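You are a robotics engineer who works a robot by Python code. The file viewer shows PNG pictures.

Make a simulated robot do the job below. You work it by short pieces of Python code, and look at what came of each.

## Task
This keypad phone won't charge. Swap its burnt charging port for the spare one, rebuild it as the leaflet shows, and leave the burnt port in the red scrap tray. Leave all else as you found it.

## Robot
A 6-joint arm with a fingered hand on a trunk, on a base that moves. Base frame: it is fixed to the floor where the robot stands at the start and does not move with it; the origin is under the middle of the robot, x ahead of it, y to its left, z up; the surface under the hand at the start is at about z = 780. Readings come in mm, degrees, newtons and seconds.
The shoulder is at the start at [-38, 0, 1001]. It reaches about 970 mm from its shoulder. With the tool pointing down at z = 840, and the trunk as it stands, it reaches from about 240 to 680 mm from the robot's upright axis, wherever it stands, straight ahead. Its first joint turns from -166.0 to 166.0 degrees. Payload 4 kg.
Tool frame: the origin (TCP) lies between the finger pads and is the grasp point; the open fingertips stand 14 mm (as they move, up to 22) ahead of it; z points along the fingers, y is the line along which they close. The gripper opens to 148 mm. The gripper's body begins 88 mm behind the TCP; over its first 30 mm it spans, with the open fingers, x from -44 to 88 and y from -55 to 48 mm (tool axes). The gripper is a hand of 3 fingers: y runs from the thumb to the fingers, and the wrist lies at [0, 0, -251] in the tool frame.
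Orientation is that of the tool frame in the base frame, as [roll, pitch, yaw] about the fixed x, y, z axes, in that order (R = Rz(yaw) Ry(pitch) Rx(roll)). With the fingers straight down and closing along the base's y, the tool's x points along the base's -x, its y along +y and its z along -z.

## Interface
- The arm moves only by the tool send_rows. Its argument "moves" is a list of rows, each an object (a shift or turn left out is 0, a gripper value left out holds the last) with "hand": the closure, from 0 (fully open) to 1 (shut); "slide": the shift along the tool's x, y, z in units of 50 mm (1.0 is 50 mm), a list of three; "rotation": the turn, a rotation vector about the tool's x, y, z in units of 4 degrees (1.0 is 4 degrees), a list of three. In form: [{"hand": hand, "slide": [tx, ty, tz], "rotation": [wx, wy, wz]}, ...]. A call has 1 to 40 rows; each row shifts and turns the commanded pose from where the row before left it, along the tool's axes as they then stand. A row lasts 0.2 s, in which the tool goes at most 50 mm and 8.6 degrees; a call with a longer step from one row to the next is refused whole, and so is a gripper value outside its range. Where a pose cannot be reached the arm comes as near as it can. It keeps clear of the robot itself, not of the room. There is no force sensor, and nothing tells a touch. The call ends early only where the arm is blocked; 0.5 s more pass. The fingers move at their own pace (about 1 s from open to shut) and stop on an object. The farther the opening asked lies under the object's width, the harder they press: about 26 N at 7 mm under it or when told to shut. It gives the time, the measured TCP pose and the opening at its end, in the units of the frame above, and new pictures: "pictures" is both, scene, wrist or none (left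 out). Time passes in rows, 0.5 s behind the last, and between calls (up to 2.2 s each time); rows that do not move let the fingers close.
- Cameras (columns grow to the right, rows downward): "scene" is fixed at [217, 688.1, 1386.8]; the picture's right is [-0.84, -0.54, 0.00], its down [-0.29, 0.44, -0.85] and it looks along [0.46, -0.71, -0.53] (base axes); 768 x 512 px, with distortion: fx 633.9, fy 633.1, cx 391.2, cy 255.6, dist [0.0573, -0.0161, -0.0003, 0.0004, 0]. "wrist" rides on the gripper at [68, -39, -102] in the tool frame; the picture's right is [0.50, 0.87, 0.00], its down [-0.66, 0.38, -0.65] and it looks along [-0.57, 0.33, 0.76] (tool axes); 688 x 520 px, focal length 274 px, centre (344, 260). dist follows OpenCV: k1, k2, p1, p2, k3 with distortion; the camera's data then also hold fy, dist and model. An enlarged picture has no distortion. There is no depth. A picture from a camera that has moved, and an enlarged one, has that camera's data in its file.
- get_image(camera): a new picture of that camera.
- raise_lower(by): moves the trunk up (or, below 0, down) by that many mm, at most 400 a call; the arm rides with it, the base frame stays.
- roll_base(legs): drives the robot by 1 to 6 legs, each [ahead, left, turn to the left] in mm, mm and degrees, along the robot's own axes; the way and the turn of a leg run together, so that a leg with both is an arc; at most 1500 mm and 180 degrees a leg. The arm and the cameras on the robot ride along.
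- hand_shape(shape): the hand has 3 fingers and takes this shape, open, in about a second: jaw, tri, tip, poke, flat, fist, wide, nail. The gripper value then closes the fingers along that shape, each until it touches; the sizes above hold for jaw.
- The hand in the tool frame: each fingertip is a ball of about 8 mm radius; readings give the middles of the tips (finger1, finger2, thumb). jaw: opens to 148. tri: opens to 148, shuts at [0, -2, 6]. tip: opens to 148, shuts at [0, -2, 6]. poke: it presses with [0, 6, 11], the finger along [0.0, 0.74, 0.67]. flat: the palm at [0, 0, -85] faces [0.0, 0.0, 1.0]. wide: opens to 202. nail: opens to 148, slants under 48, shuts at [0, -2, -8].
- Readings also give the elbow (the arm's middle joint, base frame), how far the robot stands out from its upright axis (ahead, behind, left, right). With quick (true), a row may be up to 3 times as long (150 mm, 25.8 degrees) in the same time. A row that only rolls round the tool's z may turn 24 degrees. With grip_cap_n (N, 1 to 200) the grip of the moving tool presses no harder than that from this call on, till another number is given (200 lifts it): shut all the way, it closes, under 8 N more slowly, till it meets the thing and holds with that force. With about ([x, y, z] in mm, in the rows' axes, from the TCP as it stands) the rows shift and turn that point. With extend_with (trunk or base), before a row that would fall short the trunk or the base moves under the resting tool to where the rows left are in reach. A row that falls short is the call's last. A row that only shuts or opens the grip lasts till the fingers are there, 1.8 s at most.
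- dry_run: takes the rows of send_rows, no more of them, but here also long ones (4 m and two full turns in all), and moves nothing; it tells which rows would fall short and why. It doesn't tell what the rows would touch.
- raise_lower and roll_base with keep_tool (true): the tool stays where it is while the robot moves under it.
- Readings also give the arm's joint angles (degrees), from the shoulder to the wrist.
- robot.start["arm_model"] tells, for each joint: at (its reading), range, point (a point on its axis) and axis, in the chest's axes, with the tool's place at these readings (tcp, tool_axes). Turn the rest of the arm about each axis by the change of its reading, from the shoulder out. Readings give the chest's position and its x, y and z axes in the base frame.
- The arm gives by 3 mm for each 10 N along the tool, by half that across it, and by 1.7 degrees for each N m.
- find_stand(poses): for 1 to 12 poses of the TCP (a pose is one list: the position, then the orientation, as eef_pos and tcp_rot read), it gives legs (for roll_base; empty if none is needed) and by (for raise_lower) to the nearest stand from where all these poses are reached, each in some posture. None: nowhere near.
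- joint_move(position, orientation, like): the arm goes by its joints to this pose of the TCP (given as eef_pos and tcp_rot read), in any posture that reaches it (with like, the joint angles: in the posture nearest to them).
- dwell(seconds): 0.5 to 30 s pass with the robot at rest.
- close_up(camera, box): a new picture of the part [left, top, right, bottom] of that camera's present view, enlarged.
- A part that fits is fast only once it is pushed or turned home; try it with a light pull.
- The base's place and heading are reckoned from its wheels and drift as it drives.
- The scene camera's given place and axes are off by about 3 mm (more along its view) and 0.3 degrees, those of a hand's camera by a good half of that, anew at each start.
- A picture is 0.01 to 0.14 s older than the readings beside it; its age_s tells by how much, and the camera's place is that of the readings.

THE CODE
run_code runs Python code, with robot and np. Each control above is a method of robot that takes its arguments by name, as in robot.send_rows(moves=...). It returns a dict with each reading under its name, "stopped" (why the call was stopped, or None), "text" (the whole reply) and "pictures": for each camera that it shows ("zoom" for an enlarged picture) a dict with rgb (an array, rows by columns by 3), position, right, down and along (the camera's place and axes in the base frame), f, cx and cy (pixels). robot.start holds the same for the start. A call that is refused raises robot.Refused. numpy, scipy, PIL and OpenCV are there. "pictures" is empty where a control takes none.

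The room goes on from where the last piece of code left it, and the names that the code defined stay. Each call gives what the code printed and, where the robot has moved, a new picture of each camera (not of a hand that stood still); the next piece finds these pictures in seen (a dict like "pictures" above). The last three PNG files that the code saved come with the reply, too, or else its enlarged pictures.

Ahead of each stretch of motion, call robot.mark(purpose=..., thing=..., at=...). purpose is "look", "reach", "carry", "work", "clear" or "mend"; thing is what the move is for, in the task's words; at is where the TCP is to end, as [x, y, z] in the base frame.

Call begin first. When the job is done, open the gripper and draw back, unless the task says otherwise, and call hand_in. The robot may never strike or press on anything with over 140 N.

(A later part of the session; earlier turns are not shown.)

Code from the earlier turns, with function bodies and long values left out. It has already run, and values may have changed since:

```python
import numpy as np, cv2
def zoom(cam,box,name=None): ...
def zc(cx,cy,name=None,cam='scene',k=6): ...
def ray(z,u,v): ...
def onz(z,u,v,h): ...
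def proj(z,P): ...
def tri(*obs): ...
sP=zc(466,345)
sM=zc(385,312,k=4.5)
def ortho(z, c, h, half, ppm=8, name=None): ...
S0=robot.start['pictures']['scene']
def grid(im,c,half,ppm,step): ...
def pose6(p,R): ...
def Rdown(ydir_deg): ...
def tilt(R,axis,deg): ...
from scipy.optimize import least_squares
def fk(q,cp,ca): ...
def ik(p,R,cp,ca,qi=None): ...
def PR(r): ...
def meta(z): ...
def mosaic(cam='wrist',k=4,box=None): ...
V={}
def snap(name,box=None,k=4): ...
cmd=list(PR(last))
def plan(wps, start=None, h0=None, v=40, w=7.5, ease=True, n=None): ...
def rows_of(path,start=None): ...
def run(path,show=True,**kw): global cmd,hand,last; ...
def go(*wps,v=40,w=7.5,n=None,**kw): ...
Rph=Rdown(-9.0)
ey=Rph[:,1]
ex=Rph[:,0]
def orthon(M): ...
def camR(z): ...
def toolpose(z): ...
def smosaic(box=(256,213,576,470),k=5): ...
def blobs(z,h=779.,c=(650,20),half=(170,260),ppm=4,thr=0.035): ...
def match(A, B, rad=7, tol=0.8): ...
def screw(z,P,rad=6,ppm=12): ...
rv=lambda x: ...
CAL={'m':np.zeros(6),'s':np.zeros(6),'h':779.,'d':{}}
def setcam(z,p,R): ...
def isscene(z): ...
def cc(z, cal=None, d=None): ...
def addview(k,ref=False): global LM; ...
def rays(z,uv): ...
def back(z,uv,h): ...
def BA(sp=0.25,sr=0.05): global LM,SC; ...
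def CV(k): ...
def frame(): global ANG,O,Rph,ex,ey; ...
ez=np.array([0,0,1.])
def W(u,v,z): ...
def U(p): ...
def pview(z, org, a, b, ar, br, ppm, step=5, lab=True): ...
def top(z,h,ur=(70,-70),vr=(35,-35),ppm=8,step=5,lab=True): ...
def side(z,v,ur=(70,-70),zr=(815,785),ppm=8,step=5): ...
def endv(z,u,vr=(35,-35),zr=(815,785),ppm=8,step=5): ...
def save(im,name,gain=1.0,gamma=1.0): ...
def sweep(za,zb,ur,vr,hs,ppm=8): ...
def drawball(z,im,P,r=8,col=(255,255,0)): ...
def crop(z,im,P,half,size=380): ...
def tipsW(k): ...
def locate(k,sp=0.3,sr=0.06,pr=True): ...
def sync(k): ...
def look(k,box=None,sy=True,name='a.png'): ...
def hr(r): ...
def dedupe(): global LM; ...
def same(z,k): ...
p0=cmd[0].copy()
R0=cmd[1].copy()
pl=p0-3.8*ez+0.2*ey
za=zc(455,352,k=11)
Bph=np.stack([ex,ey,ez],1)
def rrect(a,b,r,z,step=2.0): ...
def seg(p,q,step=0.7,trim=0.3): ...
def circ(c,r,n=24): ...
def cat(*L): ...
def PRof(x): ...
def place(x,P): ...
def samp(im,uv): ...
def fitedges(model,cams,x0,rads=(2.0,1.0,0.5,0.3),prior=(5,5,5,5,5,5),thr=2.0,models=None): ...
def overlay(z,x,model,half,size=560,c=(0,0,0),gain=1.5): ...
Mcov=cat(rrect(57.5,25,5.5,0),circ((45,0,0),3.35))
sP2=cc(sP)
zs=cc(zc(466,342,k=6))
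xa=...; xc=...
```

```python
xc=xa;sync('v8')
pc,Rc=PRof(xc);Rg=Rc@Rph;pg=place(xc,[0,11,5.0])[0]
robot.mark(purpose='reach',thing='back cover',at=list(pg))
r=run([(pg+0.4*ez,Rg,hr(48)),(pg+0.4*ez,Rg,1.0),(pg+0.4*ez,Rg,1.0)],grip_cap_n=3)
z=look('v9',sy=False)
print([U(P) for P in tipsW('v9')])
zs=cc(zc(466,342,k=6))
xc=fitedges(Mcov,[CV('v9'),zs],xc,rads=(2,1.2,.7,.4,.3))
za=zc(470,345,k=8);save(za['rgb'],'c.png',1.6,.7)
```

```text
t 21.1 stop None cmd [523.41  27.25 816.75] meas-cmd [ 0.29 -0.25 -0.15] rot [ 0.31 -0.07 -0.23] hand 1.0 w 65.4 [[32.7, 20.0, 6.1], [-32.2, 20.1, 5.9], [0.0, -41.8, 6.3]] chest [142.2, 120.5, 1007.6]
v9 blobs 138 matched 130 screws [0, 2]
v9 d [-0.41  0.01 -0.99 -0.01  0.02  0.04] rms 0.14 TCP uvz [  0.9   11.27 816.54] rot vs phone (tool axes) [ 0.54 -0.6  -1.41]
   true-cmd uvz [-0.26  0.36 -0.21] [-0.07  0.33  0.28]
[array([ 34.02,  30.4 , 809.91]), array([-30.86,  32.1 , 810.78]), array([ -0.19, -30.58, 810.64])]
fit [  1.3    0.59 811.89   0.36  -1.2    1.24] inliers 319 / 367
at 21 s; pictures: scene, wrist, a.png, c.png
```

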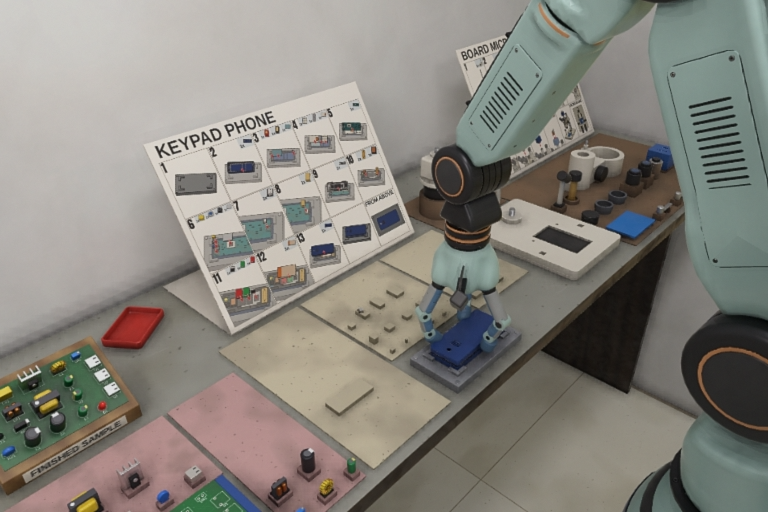

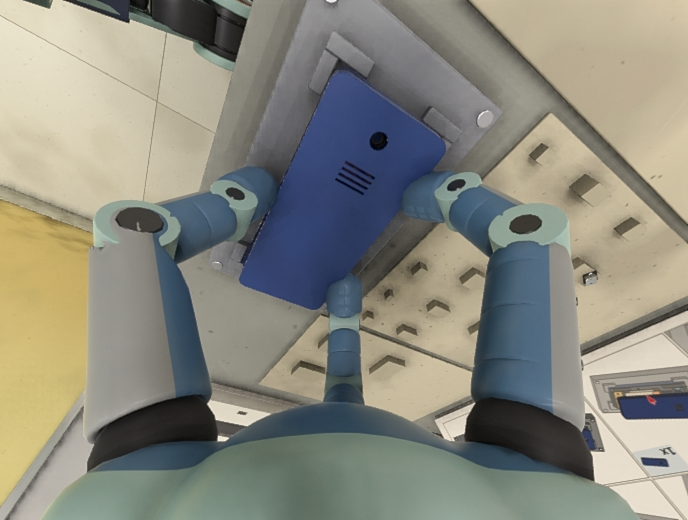

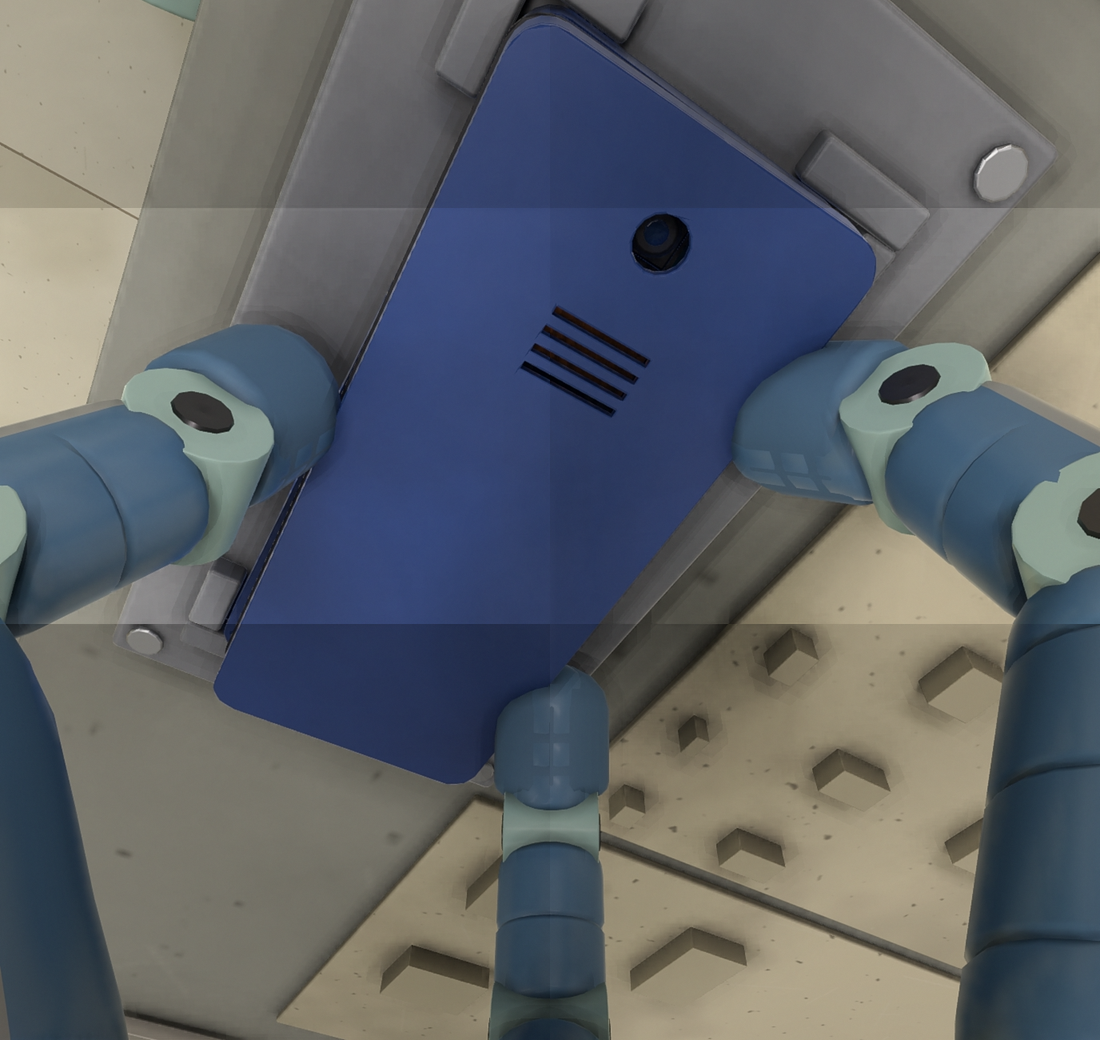

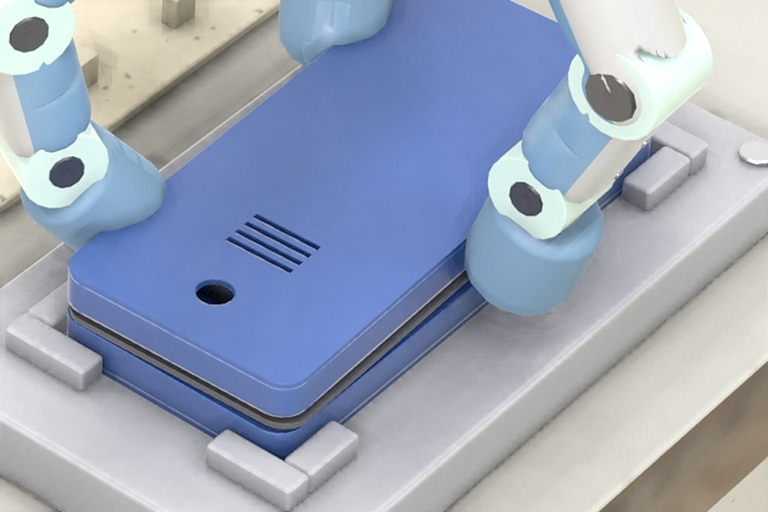

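```python
sync('v9');p0=cmd[0].copy();R0=cmd[1].copy()
robot.mark(purpose='work',thing='back cover',at=list(p0+9*ez))
r=run([(p0+d*ez,R0,1.0) for d in (1.5,3.5,6,9)])
z=look('v10',sy=False)
print([U(P) for P in tipsW('v10')])
zs=cc(zc(466,338,k=6))
xc=fitedges(Mcov,[CV('v10'),zs],xc+[0,0,8.5,0,0,0],rads=(2,1.2,.7,.4,.3))
za=zc(470,345,k=8);save(za['rgb'],'c.png',1.6,.7)
```

```text
t 22.4 stop None cmd [523.72  26.93 825.54] meas-cmd [ 0.18 -0.03  1.06] rot [-0.1   0.07  0.05] hand 1.0 w 62.6 [[30.9, 18.0, 7.2], [-32.5, 18.8, 5.7], [-0.2, -41.3, 5.4]] chest [142.1, 120.5, 1007.6]
v10 blobs 136 matched 131 screws [0, 2]
v10 d [ 0.63 -0.76  0.39 -0.15 -0.05  0.03] rms 0.16 TCP uvz [  0.96  11.27 825.74] rot vs phone (tool axes) [ 0.51 -0.62 -1.44]
   true-cmd uvz [0.06 0.   0.2 ] [-0.03 -0.02 -0.03]
[array([ 32.23,  28.42, 818.05]), array([-31.11,  30.83, 820.22]), array([ -0.33, -30.06, 820.72])]
fit [  1.09   0.01 820.96   1.05  -1.49   1.65] inliers 308 / 368
at 22 s; pictures: scene, wrist, a.png, c.png
```

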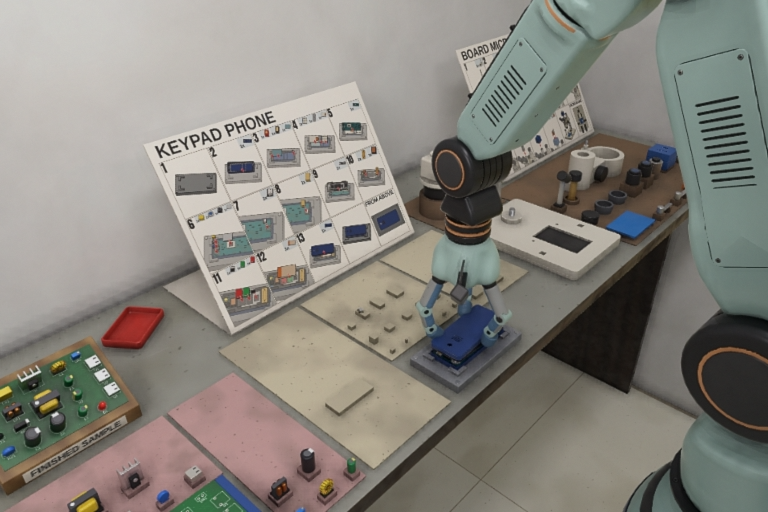

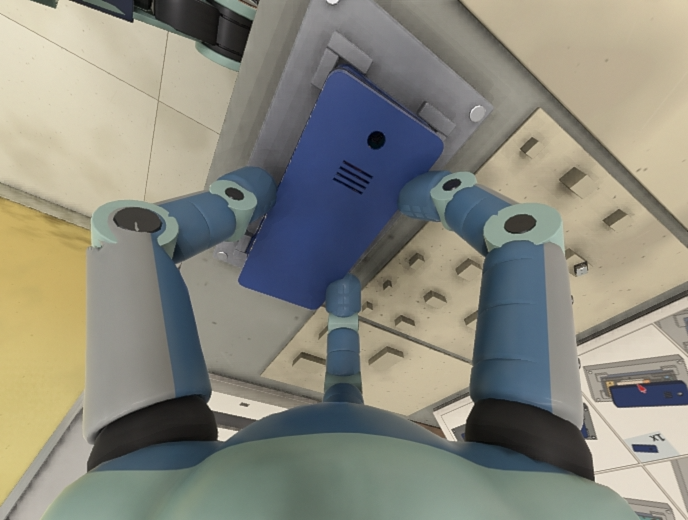

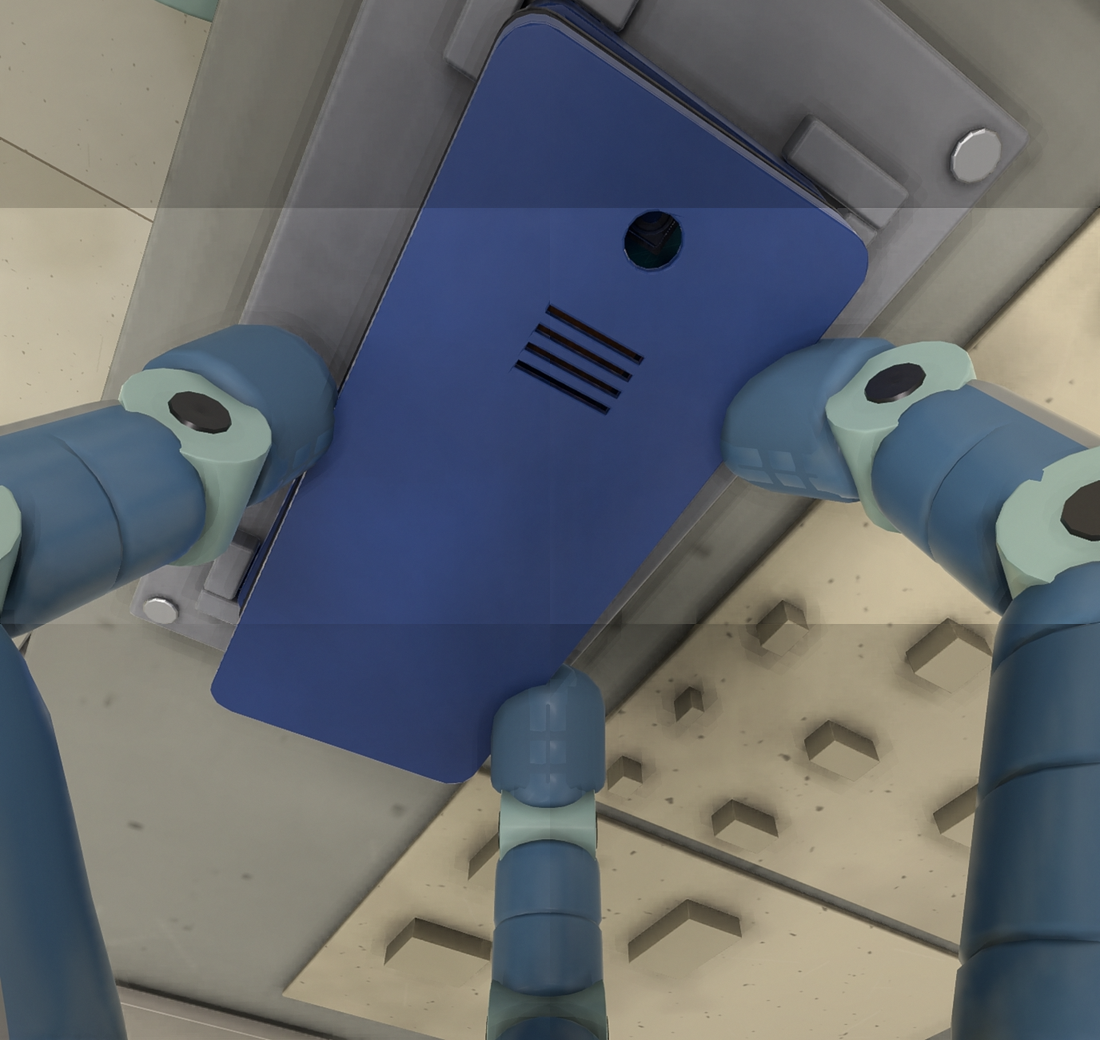

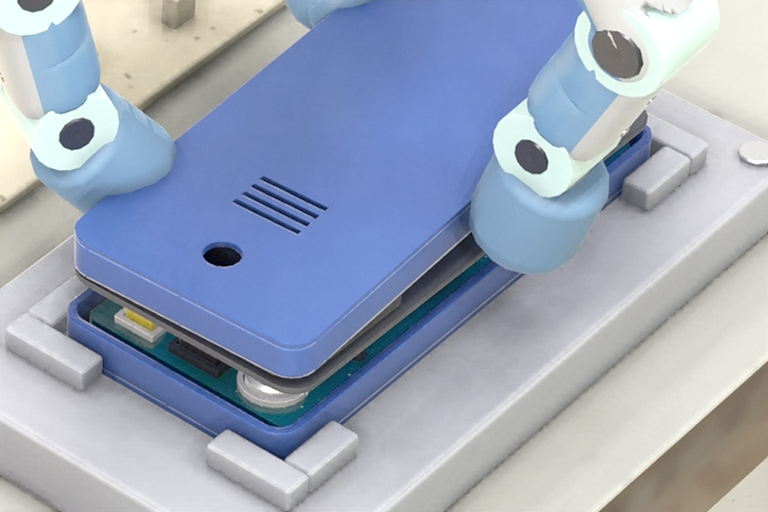

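```python
sync('v10');p0=cmd[0].copy();R0=cmd[1].copy()
robot.mark(purpose='mend',thing='midframe that hangs on the back cover',at=list(p0-4*ez))
r=run([(p0-d*ez,R0,1.0) for d in (2,4)])
r=run([(cmd[0],R0,1.0)]*3,grip_cap_n=1)
z=look('v11',sy=False)
print([U(P) for P in tipsW('v11')])
zs=cc(zc(466,338,k=6))
xc=fitedges(Mcov,[CV('v11'),zs],xc+[0,0,-4,0,0,0],rads=(2,1.2,.7,.4,.3))
za=zc(470,345,k=8);save(za['rgb'],'c.png',1.6,.7)
save(np.vstack([side(za,-25,(65,-65),(825,788),8),endv(za,57.5,vr=(65,-65),zr=(825,788),ppm=8)]),'b.png',1.6,.7)
```

```text
t 23.1 stop None cmd [523.73  26.99 821.74] meas-cmd [1.07 0.51 0.96] rot [-0.06  0.19  0.02] hand 1.0 w 62.6 [[30.9, 18.0, 7.2], [-32.5, 18.8, 5.7], [-0.2, -41.3, 5.4]] chest [142.2, 120.5, 1007.6]
t 23.9 stop None cmd [523.73  26.99 821.74] meas-cmd [1.07 0.51 1.16] rot [-0.07  0.09  0.02] hand 1.0 w 63.1 [[31.6, 19.3, 6.1], [-32.5, 19.4, 5.4], [-0.2, -41.3, 5.4]] chest [142.2, 120.4, 1007.6]
v11 blobs 142 matched 134 screws [0, 2]
v11 d [ 1.01 -1.05 -0.17  0.09  0.01 -0.02] rms 0.15 TCP uvz [  0.91  11.37 822.  ] rot vs phone (tool axes) [ 0.55 -0.61 -1.43]
   true-cmd uvz [-0.06  0.11  0.25] [0.03 0.01 0.01]
[array([ 32.91,  29.82, 815.38]), array([-31.16,  31.53, 816.76]), array([ -0.38, -29.96, 817.  ])]
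fit [  1.    -0.03 816.82   0.16  -1.28   1.3 ] inliers 318 / 373
at 24 s; pictures: scene, wrist, a.png, c.png, b.png
```

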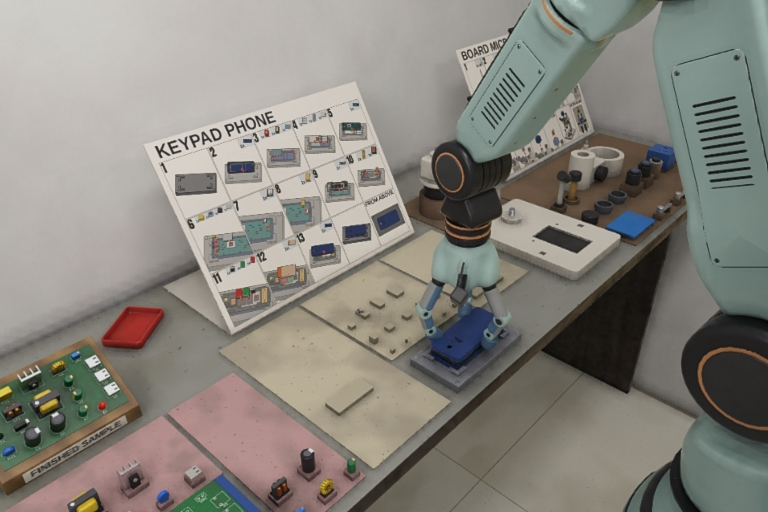

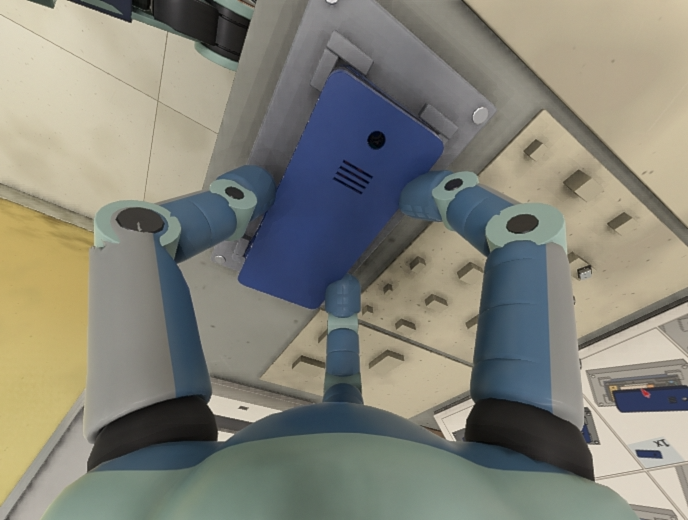

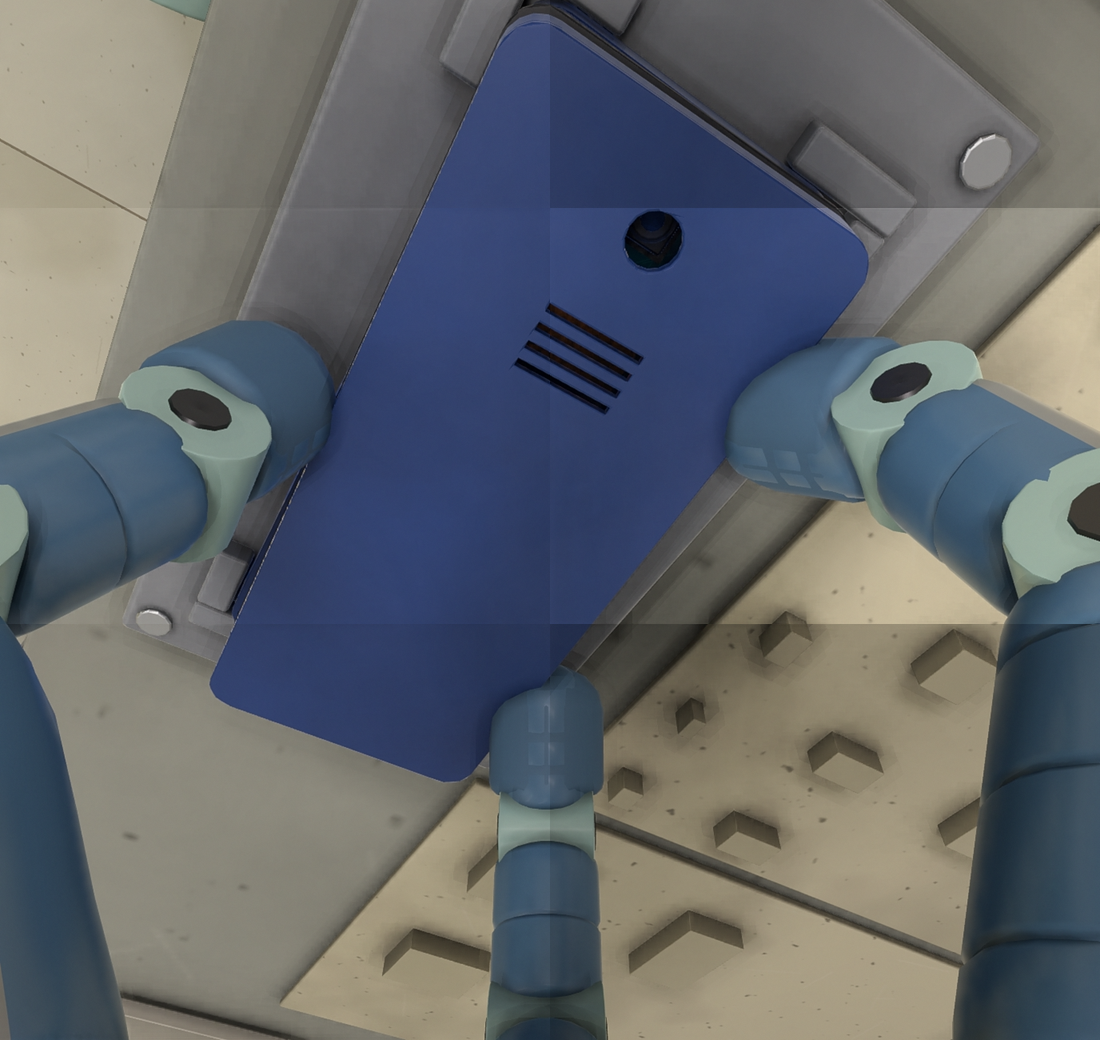

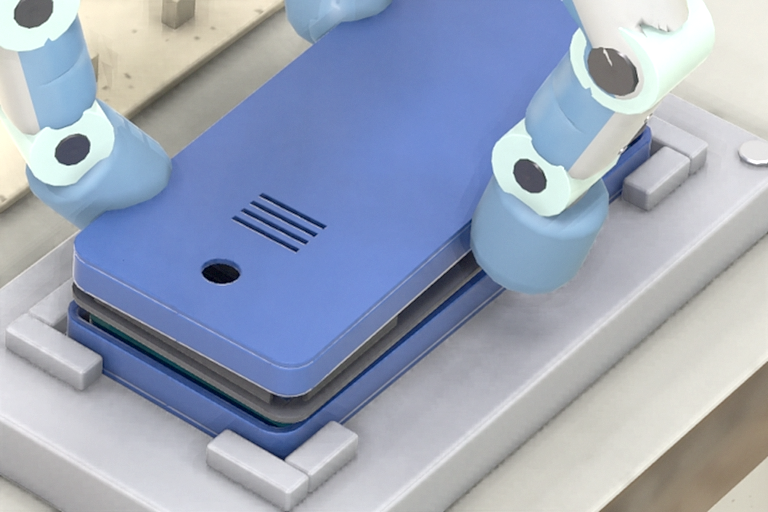

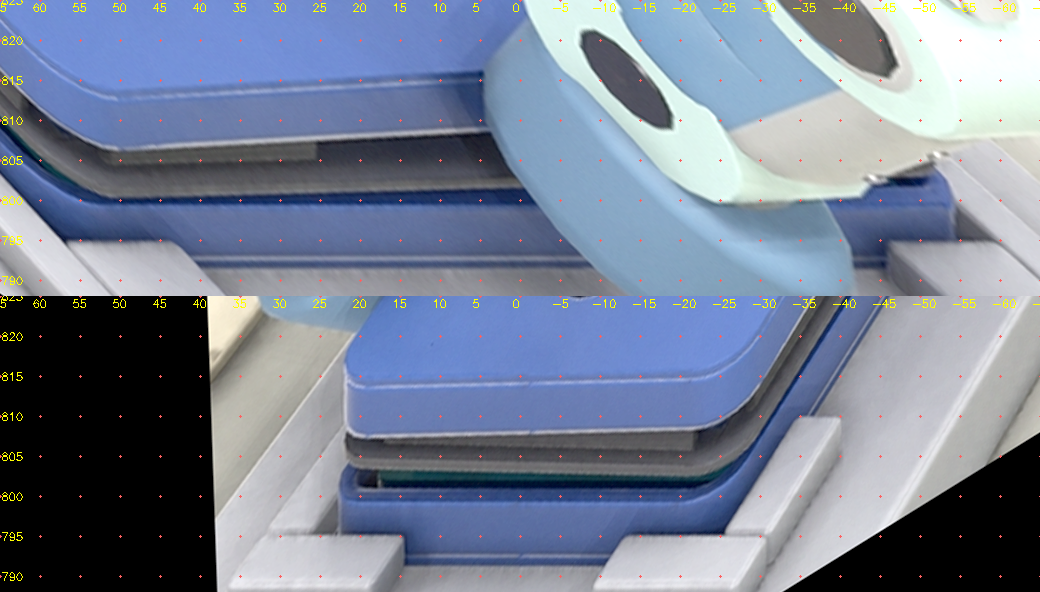

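```python
sync('v11');p0=cmd[0].copy();R0=cmd[1].copy()
robot.mark(purpose='work',thing='back cover',at=list(p0+10*ez))
r=run([(p0+d*ez,R0,1.0) for d in (2,4.5,7,10)])
z=look('v12',sy=False)
print([U(P) for P in tipsW('v12')])
zs=cc(zc(466,334,k=6))
xc=fitedges(Mcov,[CV('v12'),zs],xc+[0,0,10,0,0,0],rads=(2,1.2,.7,.4,.3))
za=zc(470,342,k=8);save(za['rgb'],'c.png',1.6,.7)
```

```text
t 25.1 stop None cmd [523.83  26.92 832.  ] meas-cmd [-0.43  0.98  0.2 ] rot [-0.09  0.06  0.03] hand 1.0 w 63.1 [[31.6, 19.3, 6.1], [-32.5, 19.4, 5.4], [-0.2, -41.3, 5.4]] chest [142.1, 120.5, 1007.6]
v12 blobs 134 matched 129 screws [0, 2]
v12 d [ 0.33  0.35 -0.76  0.07  0.02  0.1 ] rms 0.13 TCP uvz [  2.17  11.27 832.19] rot vs phone (tool axes) [ 0.54 -0.61 -1.45]
   true-cmd uvz [ 1.27 -0.11  0.19] [-0.   -0.   -0.02]
[array([ 34.18,  29.7 , 825.57]), array([-29.88,  31.43, 826.95]), array([  0.87, -30.06, 827.19])]
fit [  2.26  -0.06 826.85   0.16  -1.38   1.21] inliers 319 / 374
at 25 s; pictures: scene, wrist, a.png, c.png
```

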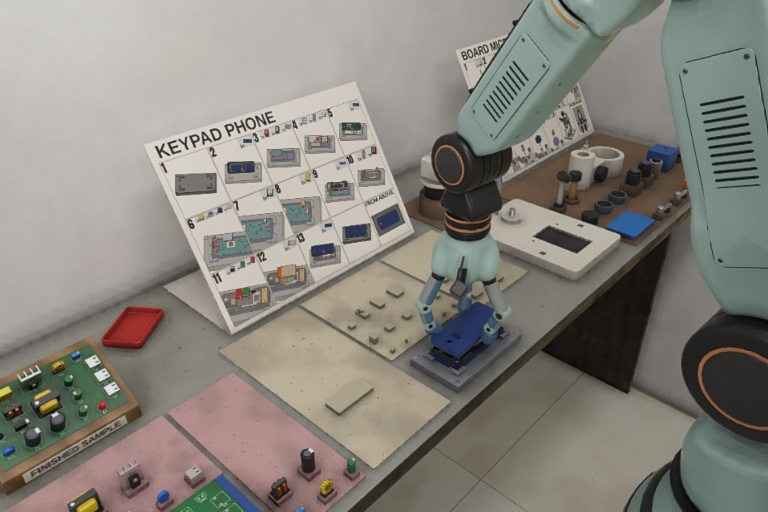

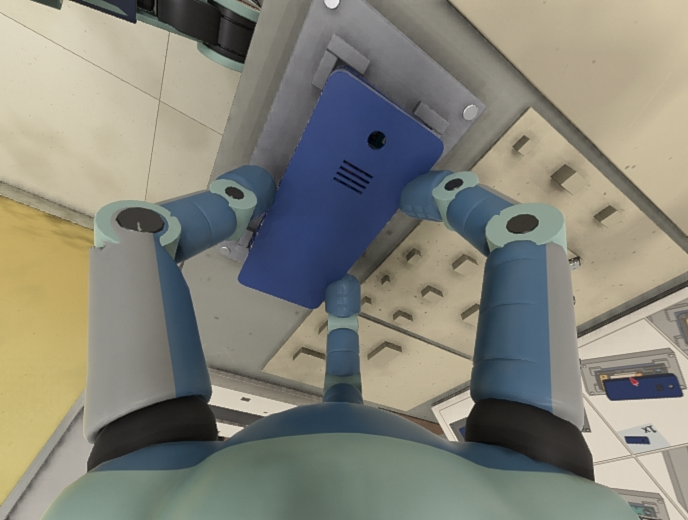

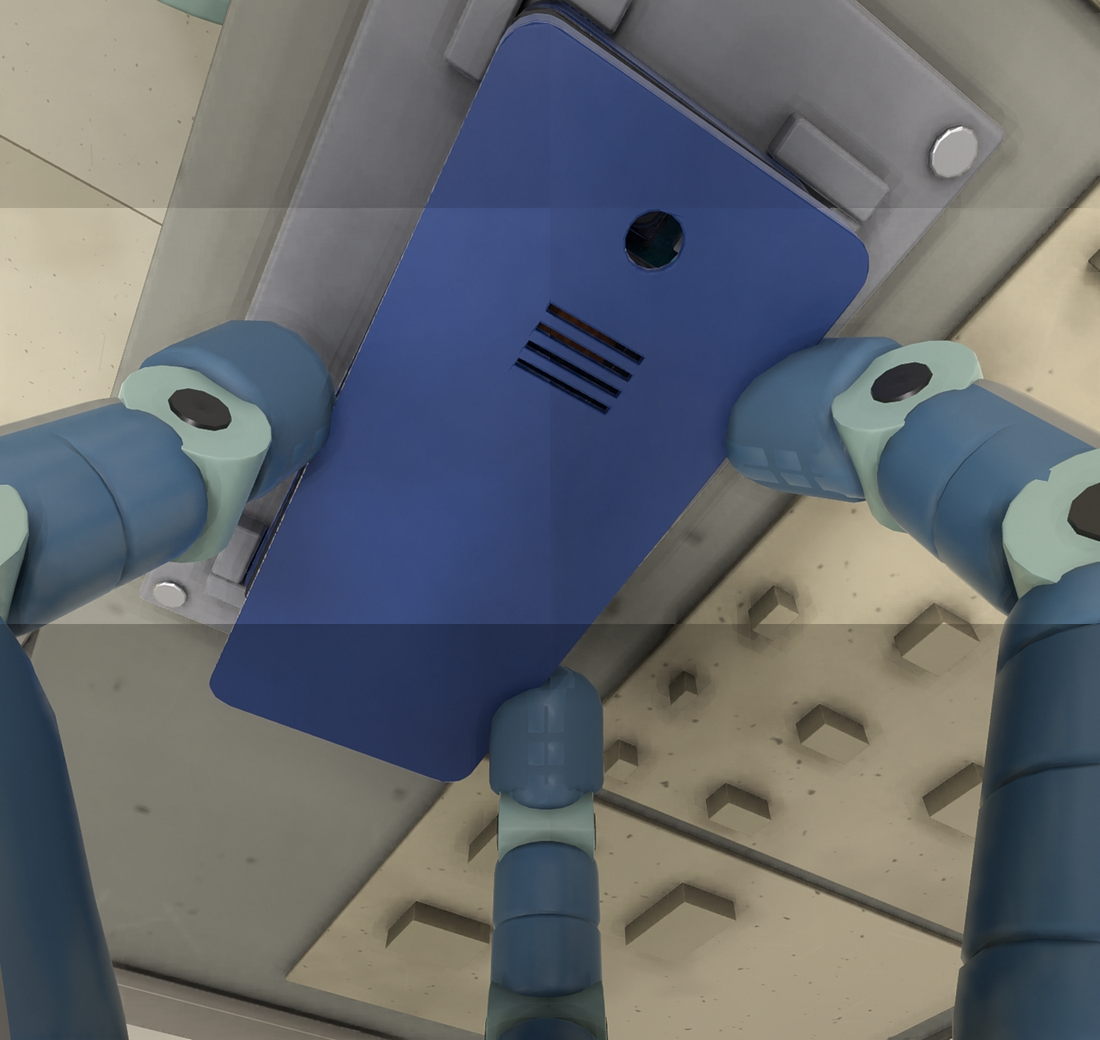

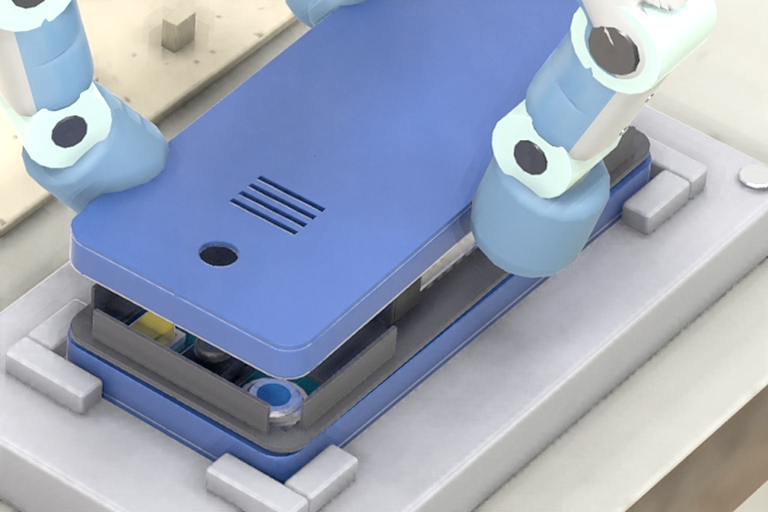

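```python
print(CAL['h'])
for nm,ur,vr in [('A',(-105,-145),(105,60)),('L',(220,140),(85,40)),('mid',(60,-70),(200,95))]:
    print(nm,sweep(CV('v0'),CV('s1') if nm!='A' else cc(sM),ur,vr,np.arange(783,794,.1),4))
a=top(CV('v0'),788.3,(260,-240),(230,-50),2.6,20)
save(a,'a.png')
SM2=smosaic((256,190,576,470));V['s2']=SM2
save(np.hstack([top(CV('v0'),788.3,(-90,-220),(170,40),5,10),top(SM2,788.3,(-90,-220),(170,40),5,10)]),'b.png')
save(np.hstack([top(CV('v0'),788.3,(230,130),(100,20),6,10),top(SM2,788.3,(230,130),(100,20),6,10)]),'c.png')
```

```text
780.3558309581605
A (787.2, 0.06)
L (787.2, 0.61)
mid (787.2, 0.19)
at 25 s; pictures: a.png, b.png, c.png
```

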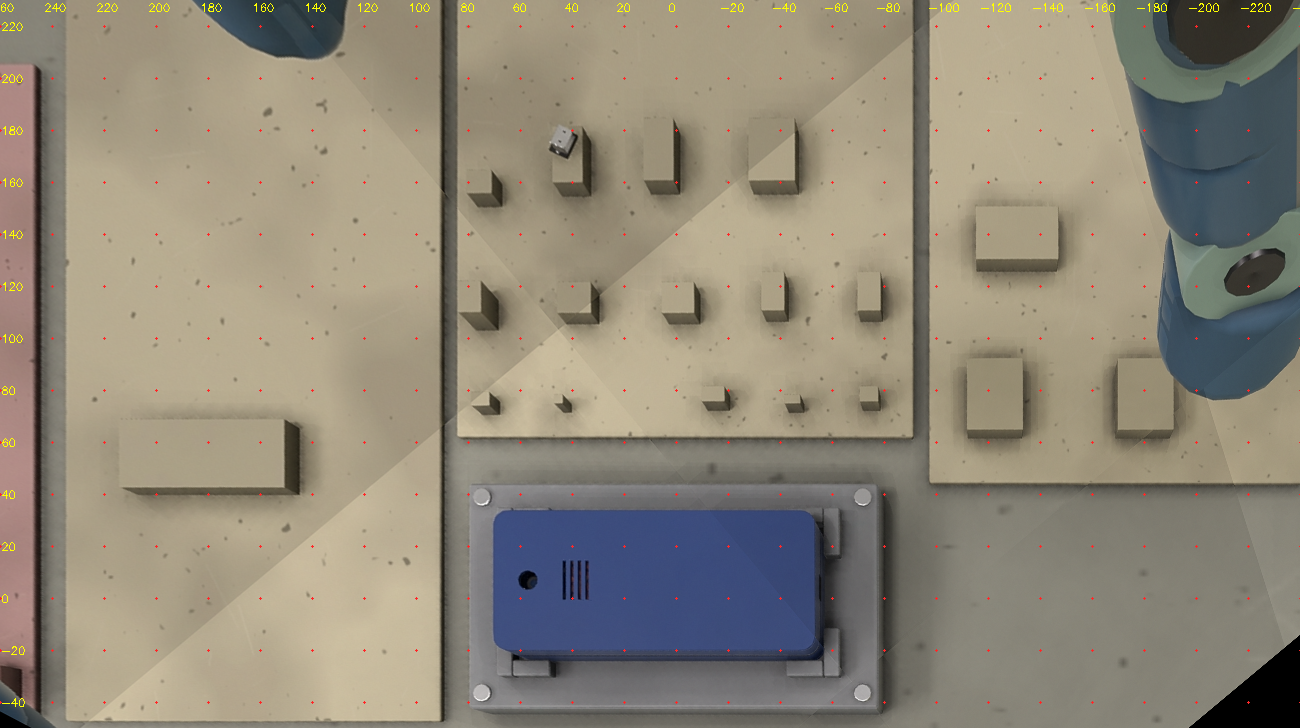

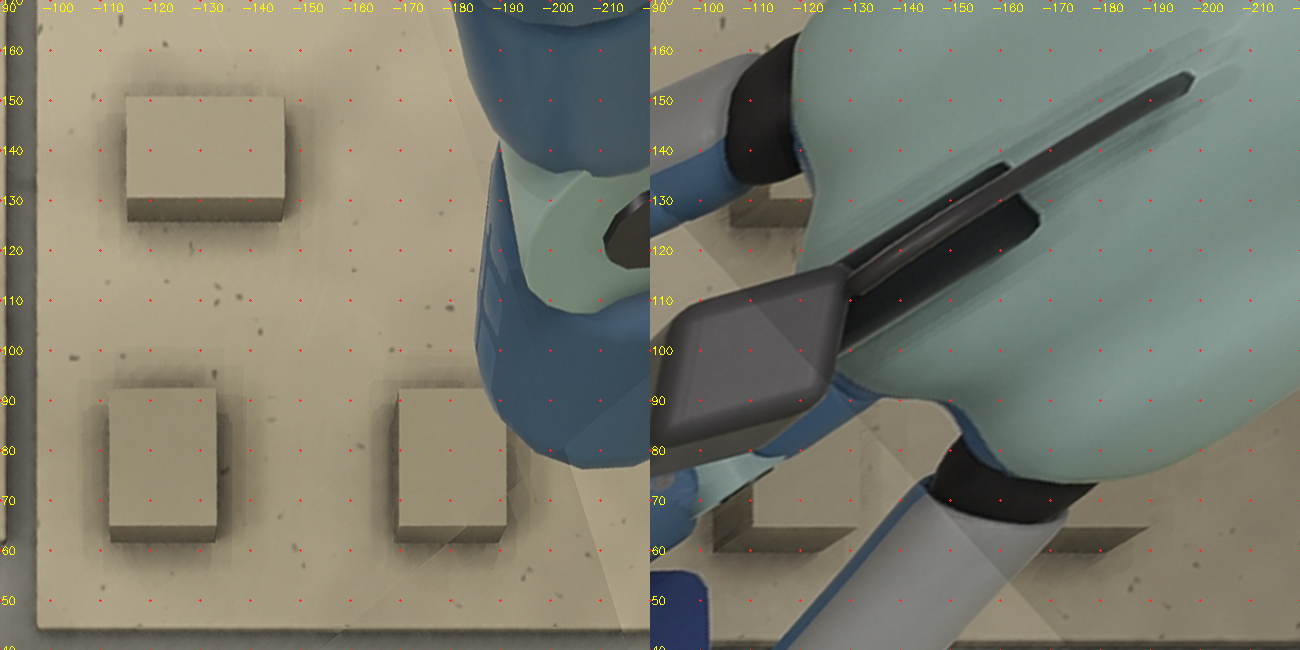

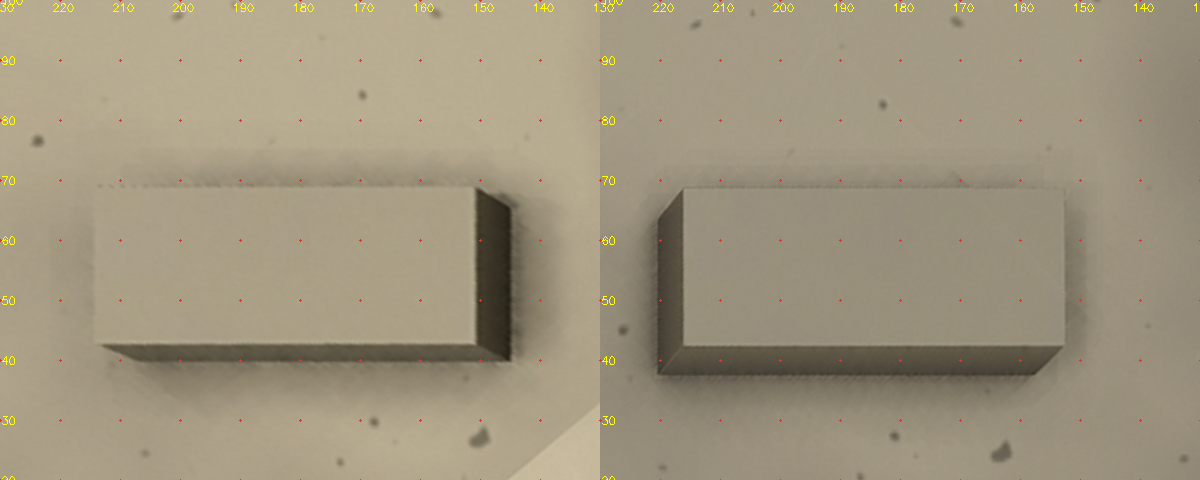

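```python
def handfor(xdes,xnow,k):
    z=CV(k);pn,Rn=PRof(xnow);pd,Rd=PRof(xdes);D=Rd@Rn.T
    return pd+D@(z['tp']-pn),D@z['tR']
sync('v12')
xdes=np.array([165,150,787.8,0,0,0]);pC,RC=handfor(xdes,xc,'v12');print(U(pC))
robot.mark(purpose='carry',thing='back cover',at=list(pC+3*ez))
r=go((cmd[0]+14*ez+4*ex+4*ey,None,1.0,12),(W(130,130,848),RC,1.0,30),(pC+25*ez,RC,1.0,22),(pC+6*ez,RC,1.0,9),grip_cap_n=2.5)
z=look('v13',sy=False)
print([U(P) for P in tipsW('v13')])
def zat(P,k=6,name=None):
    u,v=proj(cc(S0),P)[0];return cc(zc(u,v,name,k=k))
zs=zat(W(165,150,795),5.5)
xc=fitedges(Mcov,[CV('v13'),zs],xdes+[0,0,6,0,0,0],rads=(3,2,1.2,.7,.4,.3));save(zs['rgb'],'c.png',1.2,.8)
```

```text
[164.54 161.31 793.17]
t 28.4 stop None cmd [698.87 163.36 799.17] meas-cmd [-0.27 -1.46 -0.37] rot [-0.13  0.25  0.22] hand 1.0 w 63.1 [[30.9, 18.2, 5.7], [-31.5, 19.1, 4.7], [-0.2, -41.3, 5.4]] chest [142.1, 120.4, 1007.6]
v13 blobs 93 matched 75 screws []
v13 d [-0.05 -0.45 -0.08  0.01 -0.06  0.04] rms 0.3 TCP uvz [164.91 161.53 798.14] rot vs phone (tool axes) [ 0.59  0.55 -0.37]
   true-cmd uvz [ 0.36  0.22 -1.03] [ 0.22 -0.21 -0.12]
[array([195.98, 179.48, 792.55]), array([133.58, 180.78, 792.94]), array([164.49, 120.18, 793.17])]
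fit [164.63 150.56 793.11  -0.13  -0.19   0.42] inliers 339 / 374
at 28 s; pictures: scene, wrist, a.png, c.png
```

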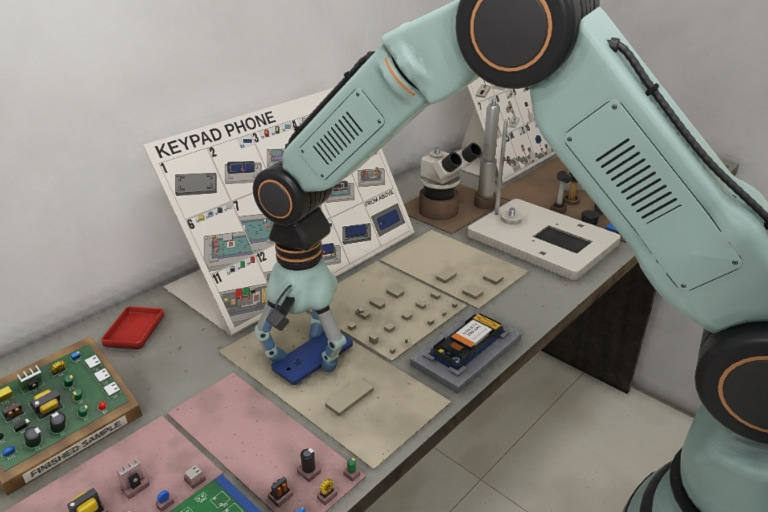

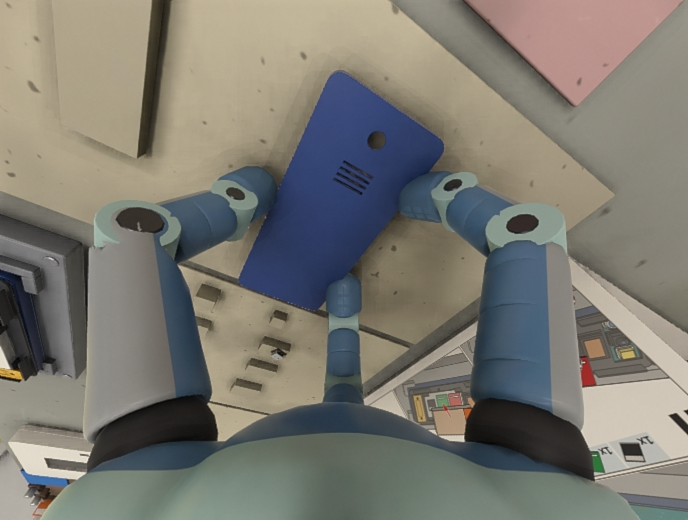

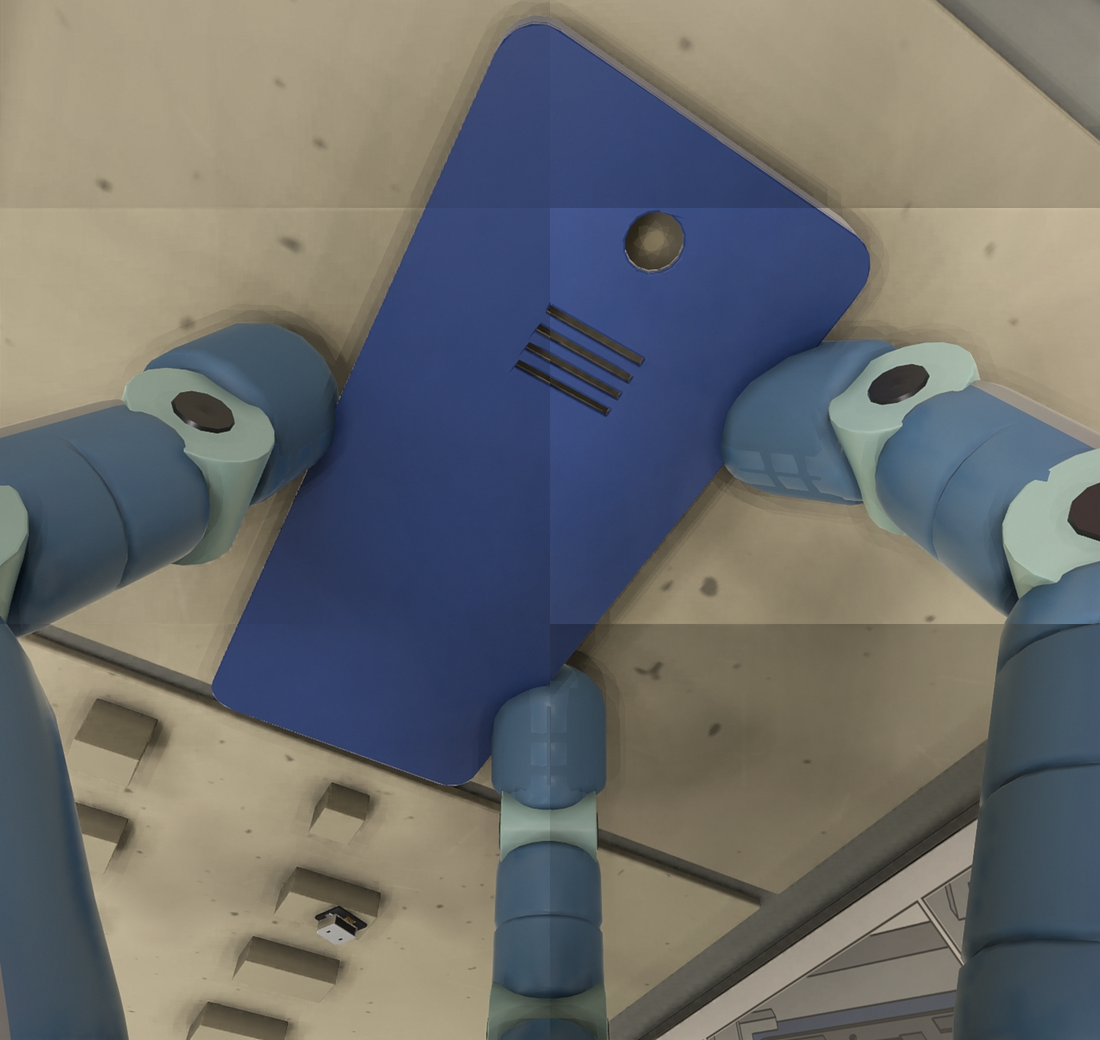

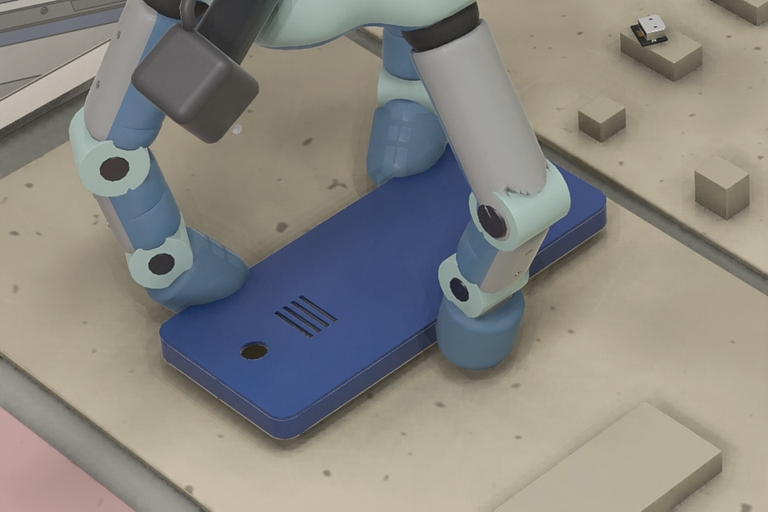

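```python
sync('v13');p0=cmd[0].copy();R0=cmd[1].copy()
r=run([(p0-d*ez,R0,1.0) for d in (2,3.8,5.2)])
z=look('v14',sy=False,name=None)
print([U(P) for P in tipsW('v14')])
zs=zat(W(165,150,790),5.5)
xc=fitedges(Mcov,[CV('v14'),zs],xc+[0,0,-4,0,0,0],rads=(2,1.2,.7,.4,.3))
sA=zat(W(0,0,803),7.2);save(sA['rgb'],'a.png',1.5,.75)
sB=zat(W(28,0,803),12);save(sB['rgb'],'b.png',1.5,.75)
sC=zat(W(-30,0,803),12);save(sC['rgb'],'c.png',1.5,.75)
```

```text
t 29.3 stop None cmd [699.15 163.68 792.94] meas-cmd [ 0.45 -0.58  4.06] rot [-0.1  -0.28 -0.1 ] hand 1.0 w 63.5 [[31.5, 17.7, 4.4], [-31.5, 18.4, 3.9], [-0.2, -41.3, 5.4]] chest [141.6, 120.4, 1007.7]
v14 blobs 90 matched 70 screws [2]
v14 d [ 1.26  0.87  0.05 -0.06 -0.    0.07] rms 0.38 TCP uvz [164.95 162.09 796.74] rot vs phone (tool axes) [ 0.35  0.51 -0.34]
   true-cmd uvz [0.05 0.56 3.8 ] [-0.24 -0.05  0.02]
[array([196.6 , 179.57, 792.51]), array([133.6 , 180.65, 792.44]), array([164.55, 120.76, 791.59])]
fit [164.59 150.95 791.37  -1.91  -0.88   0.48] inliers 294 / 373
at 29 s; pictures: scene, wrist, a.png, b.png, c.png
```

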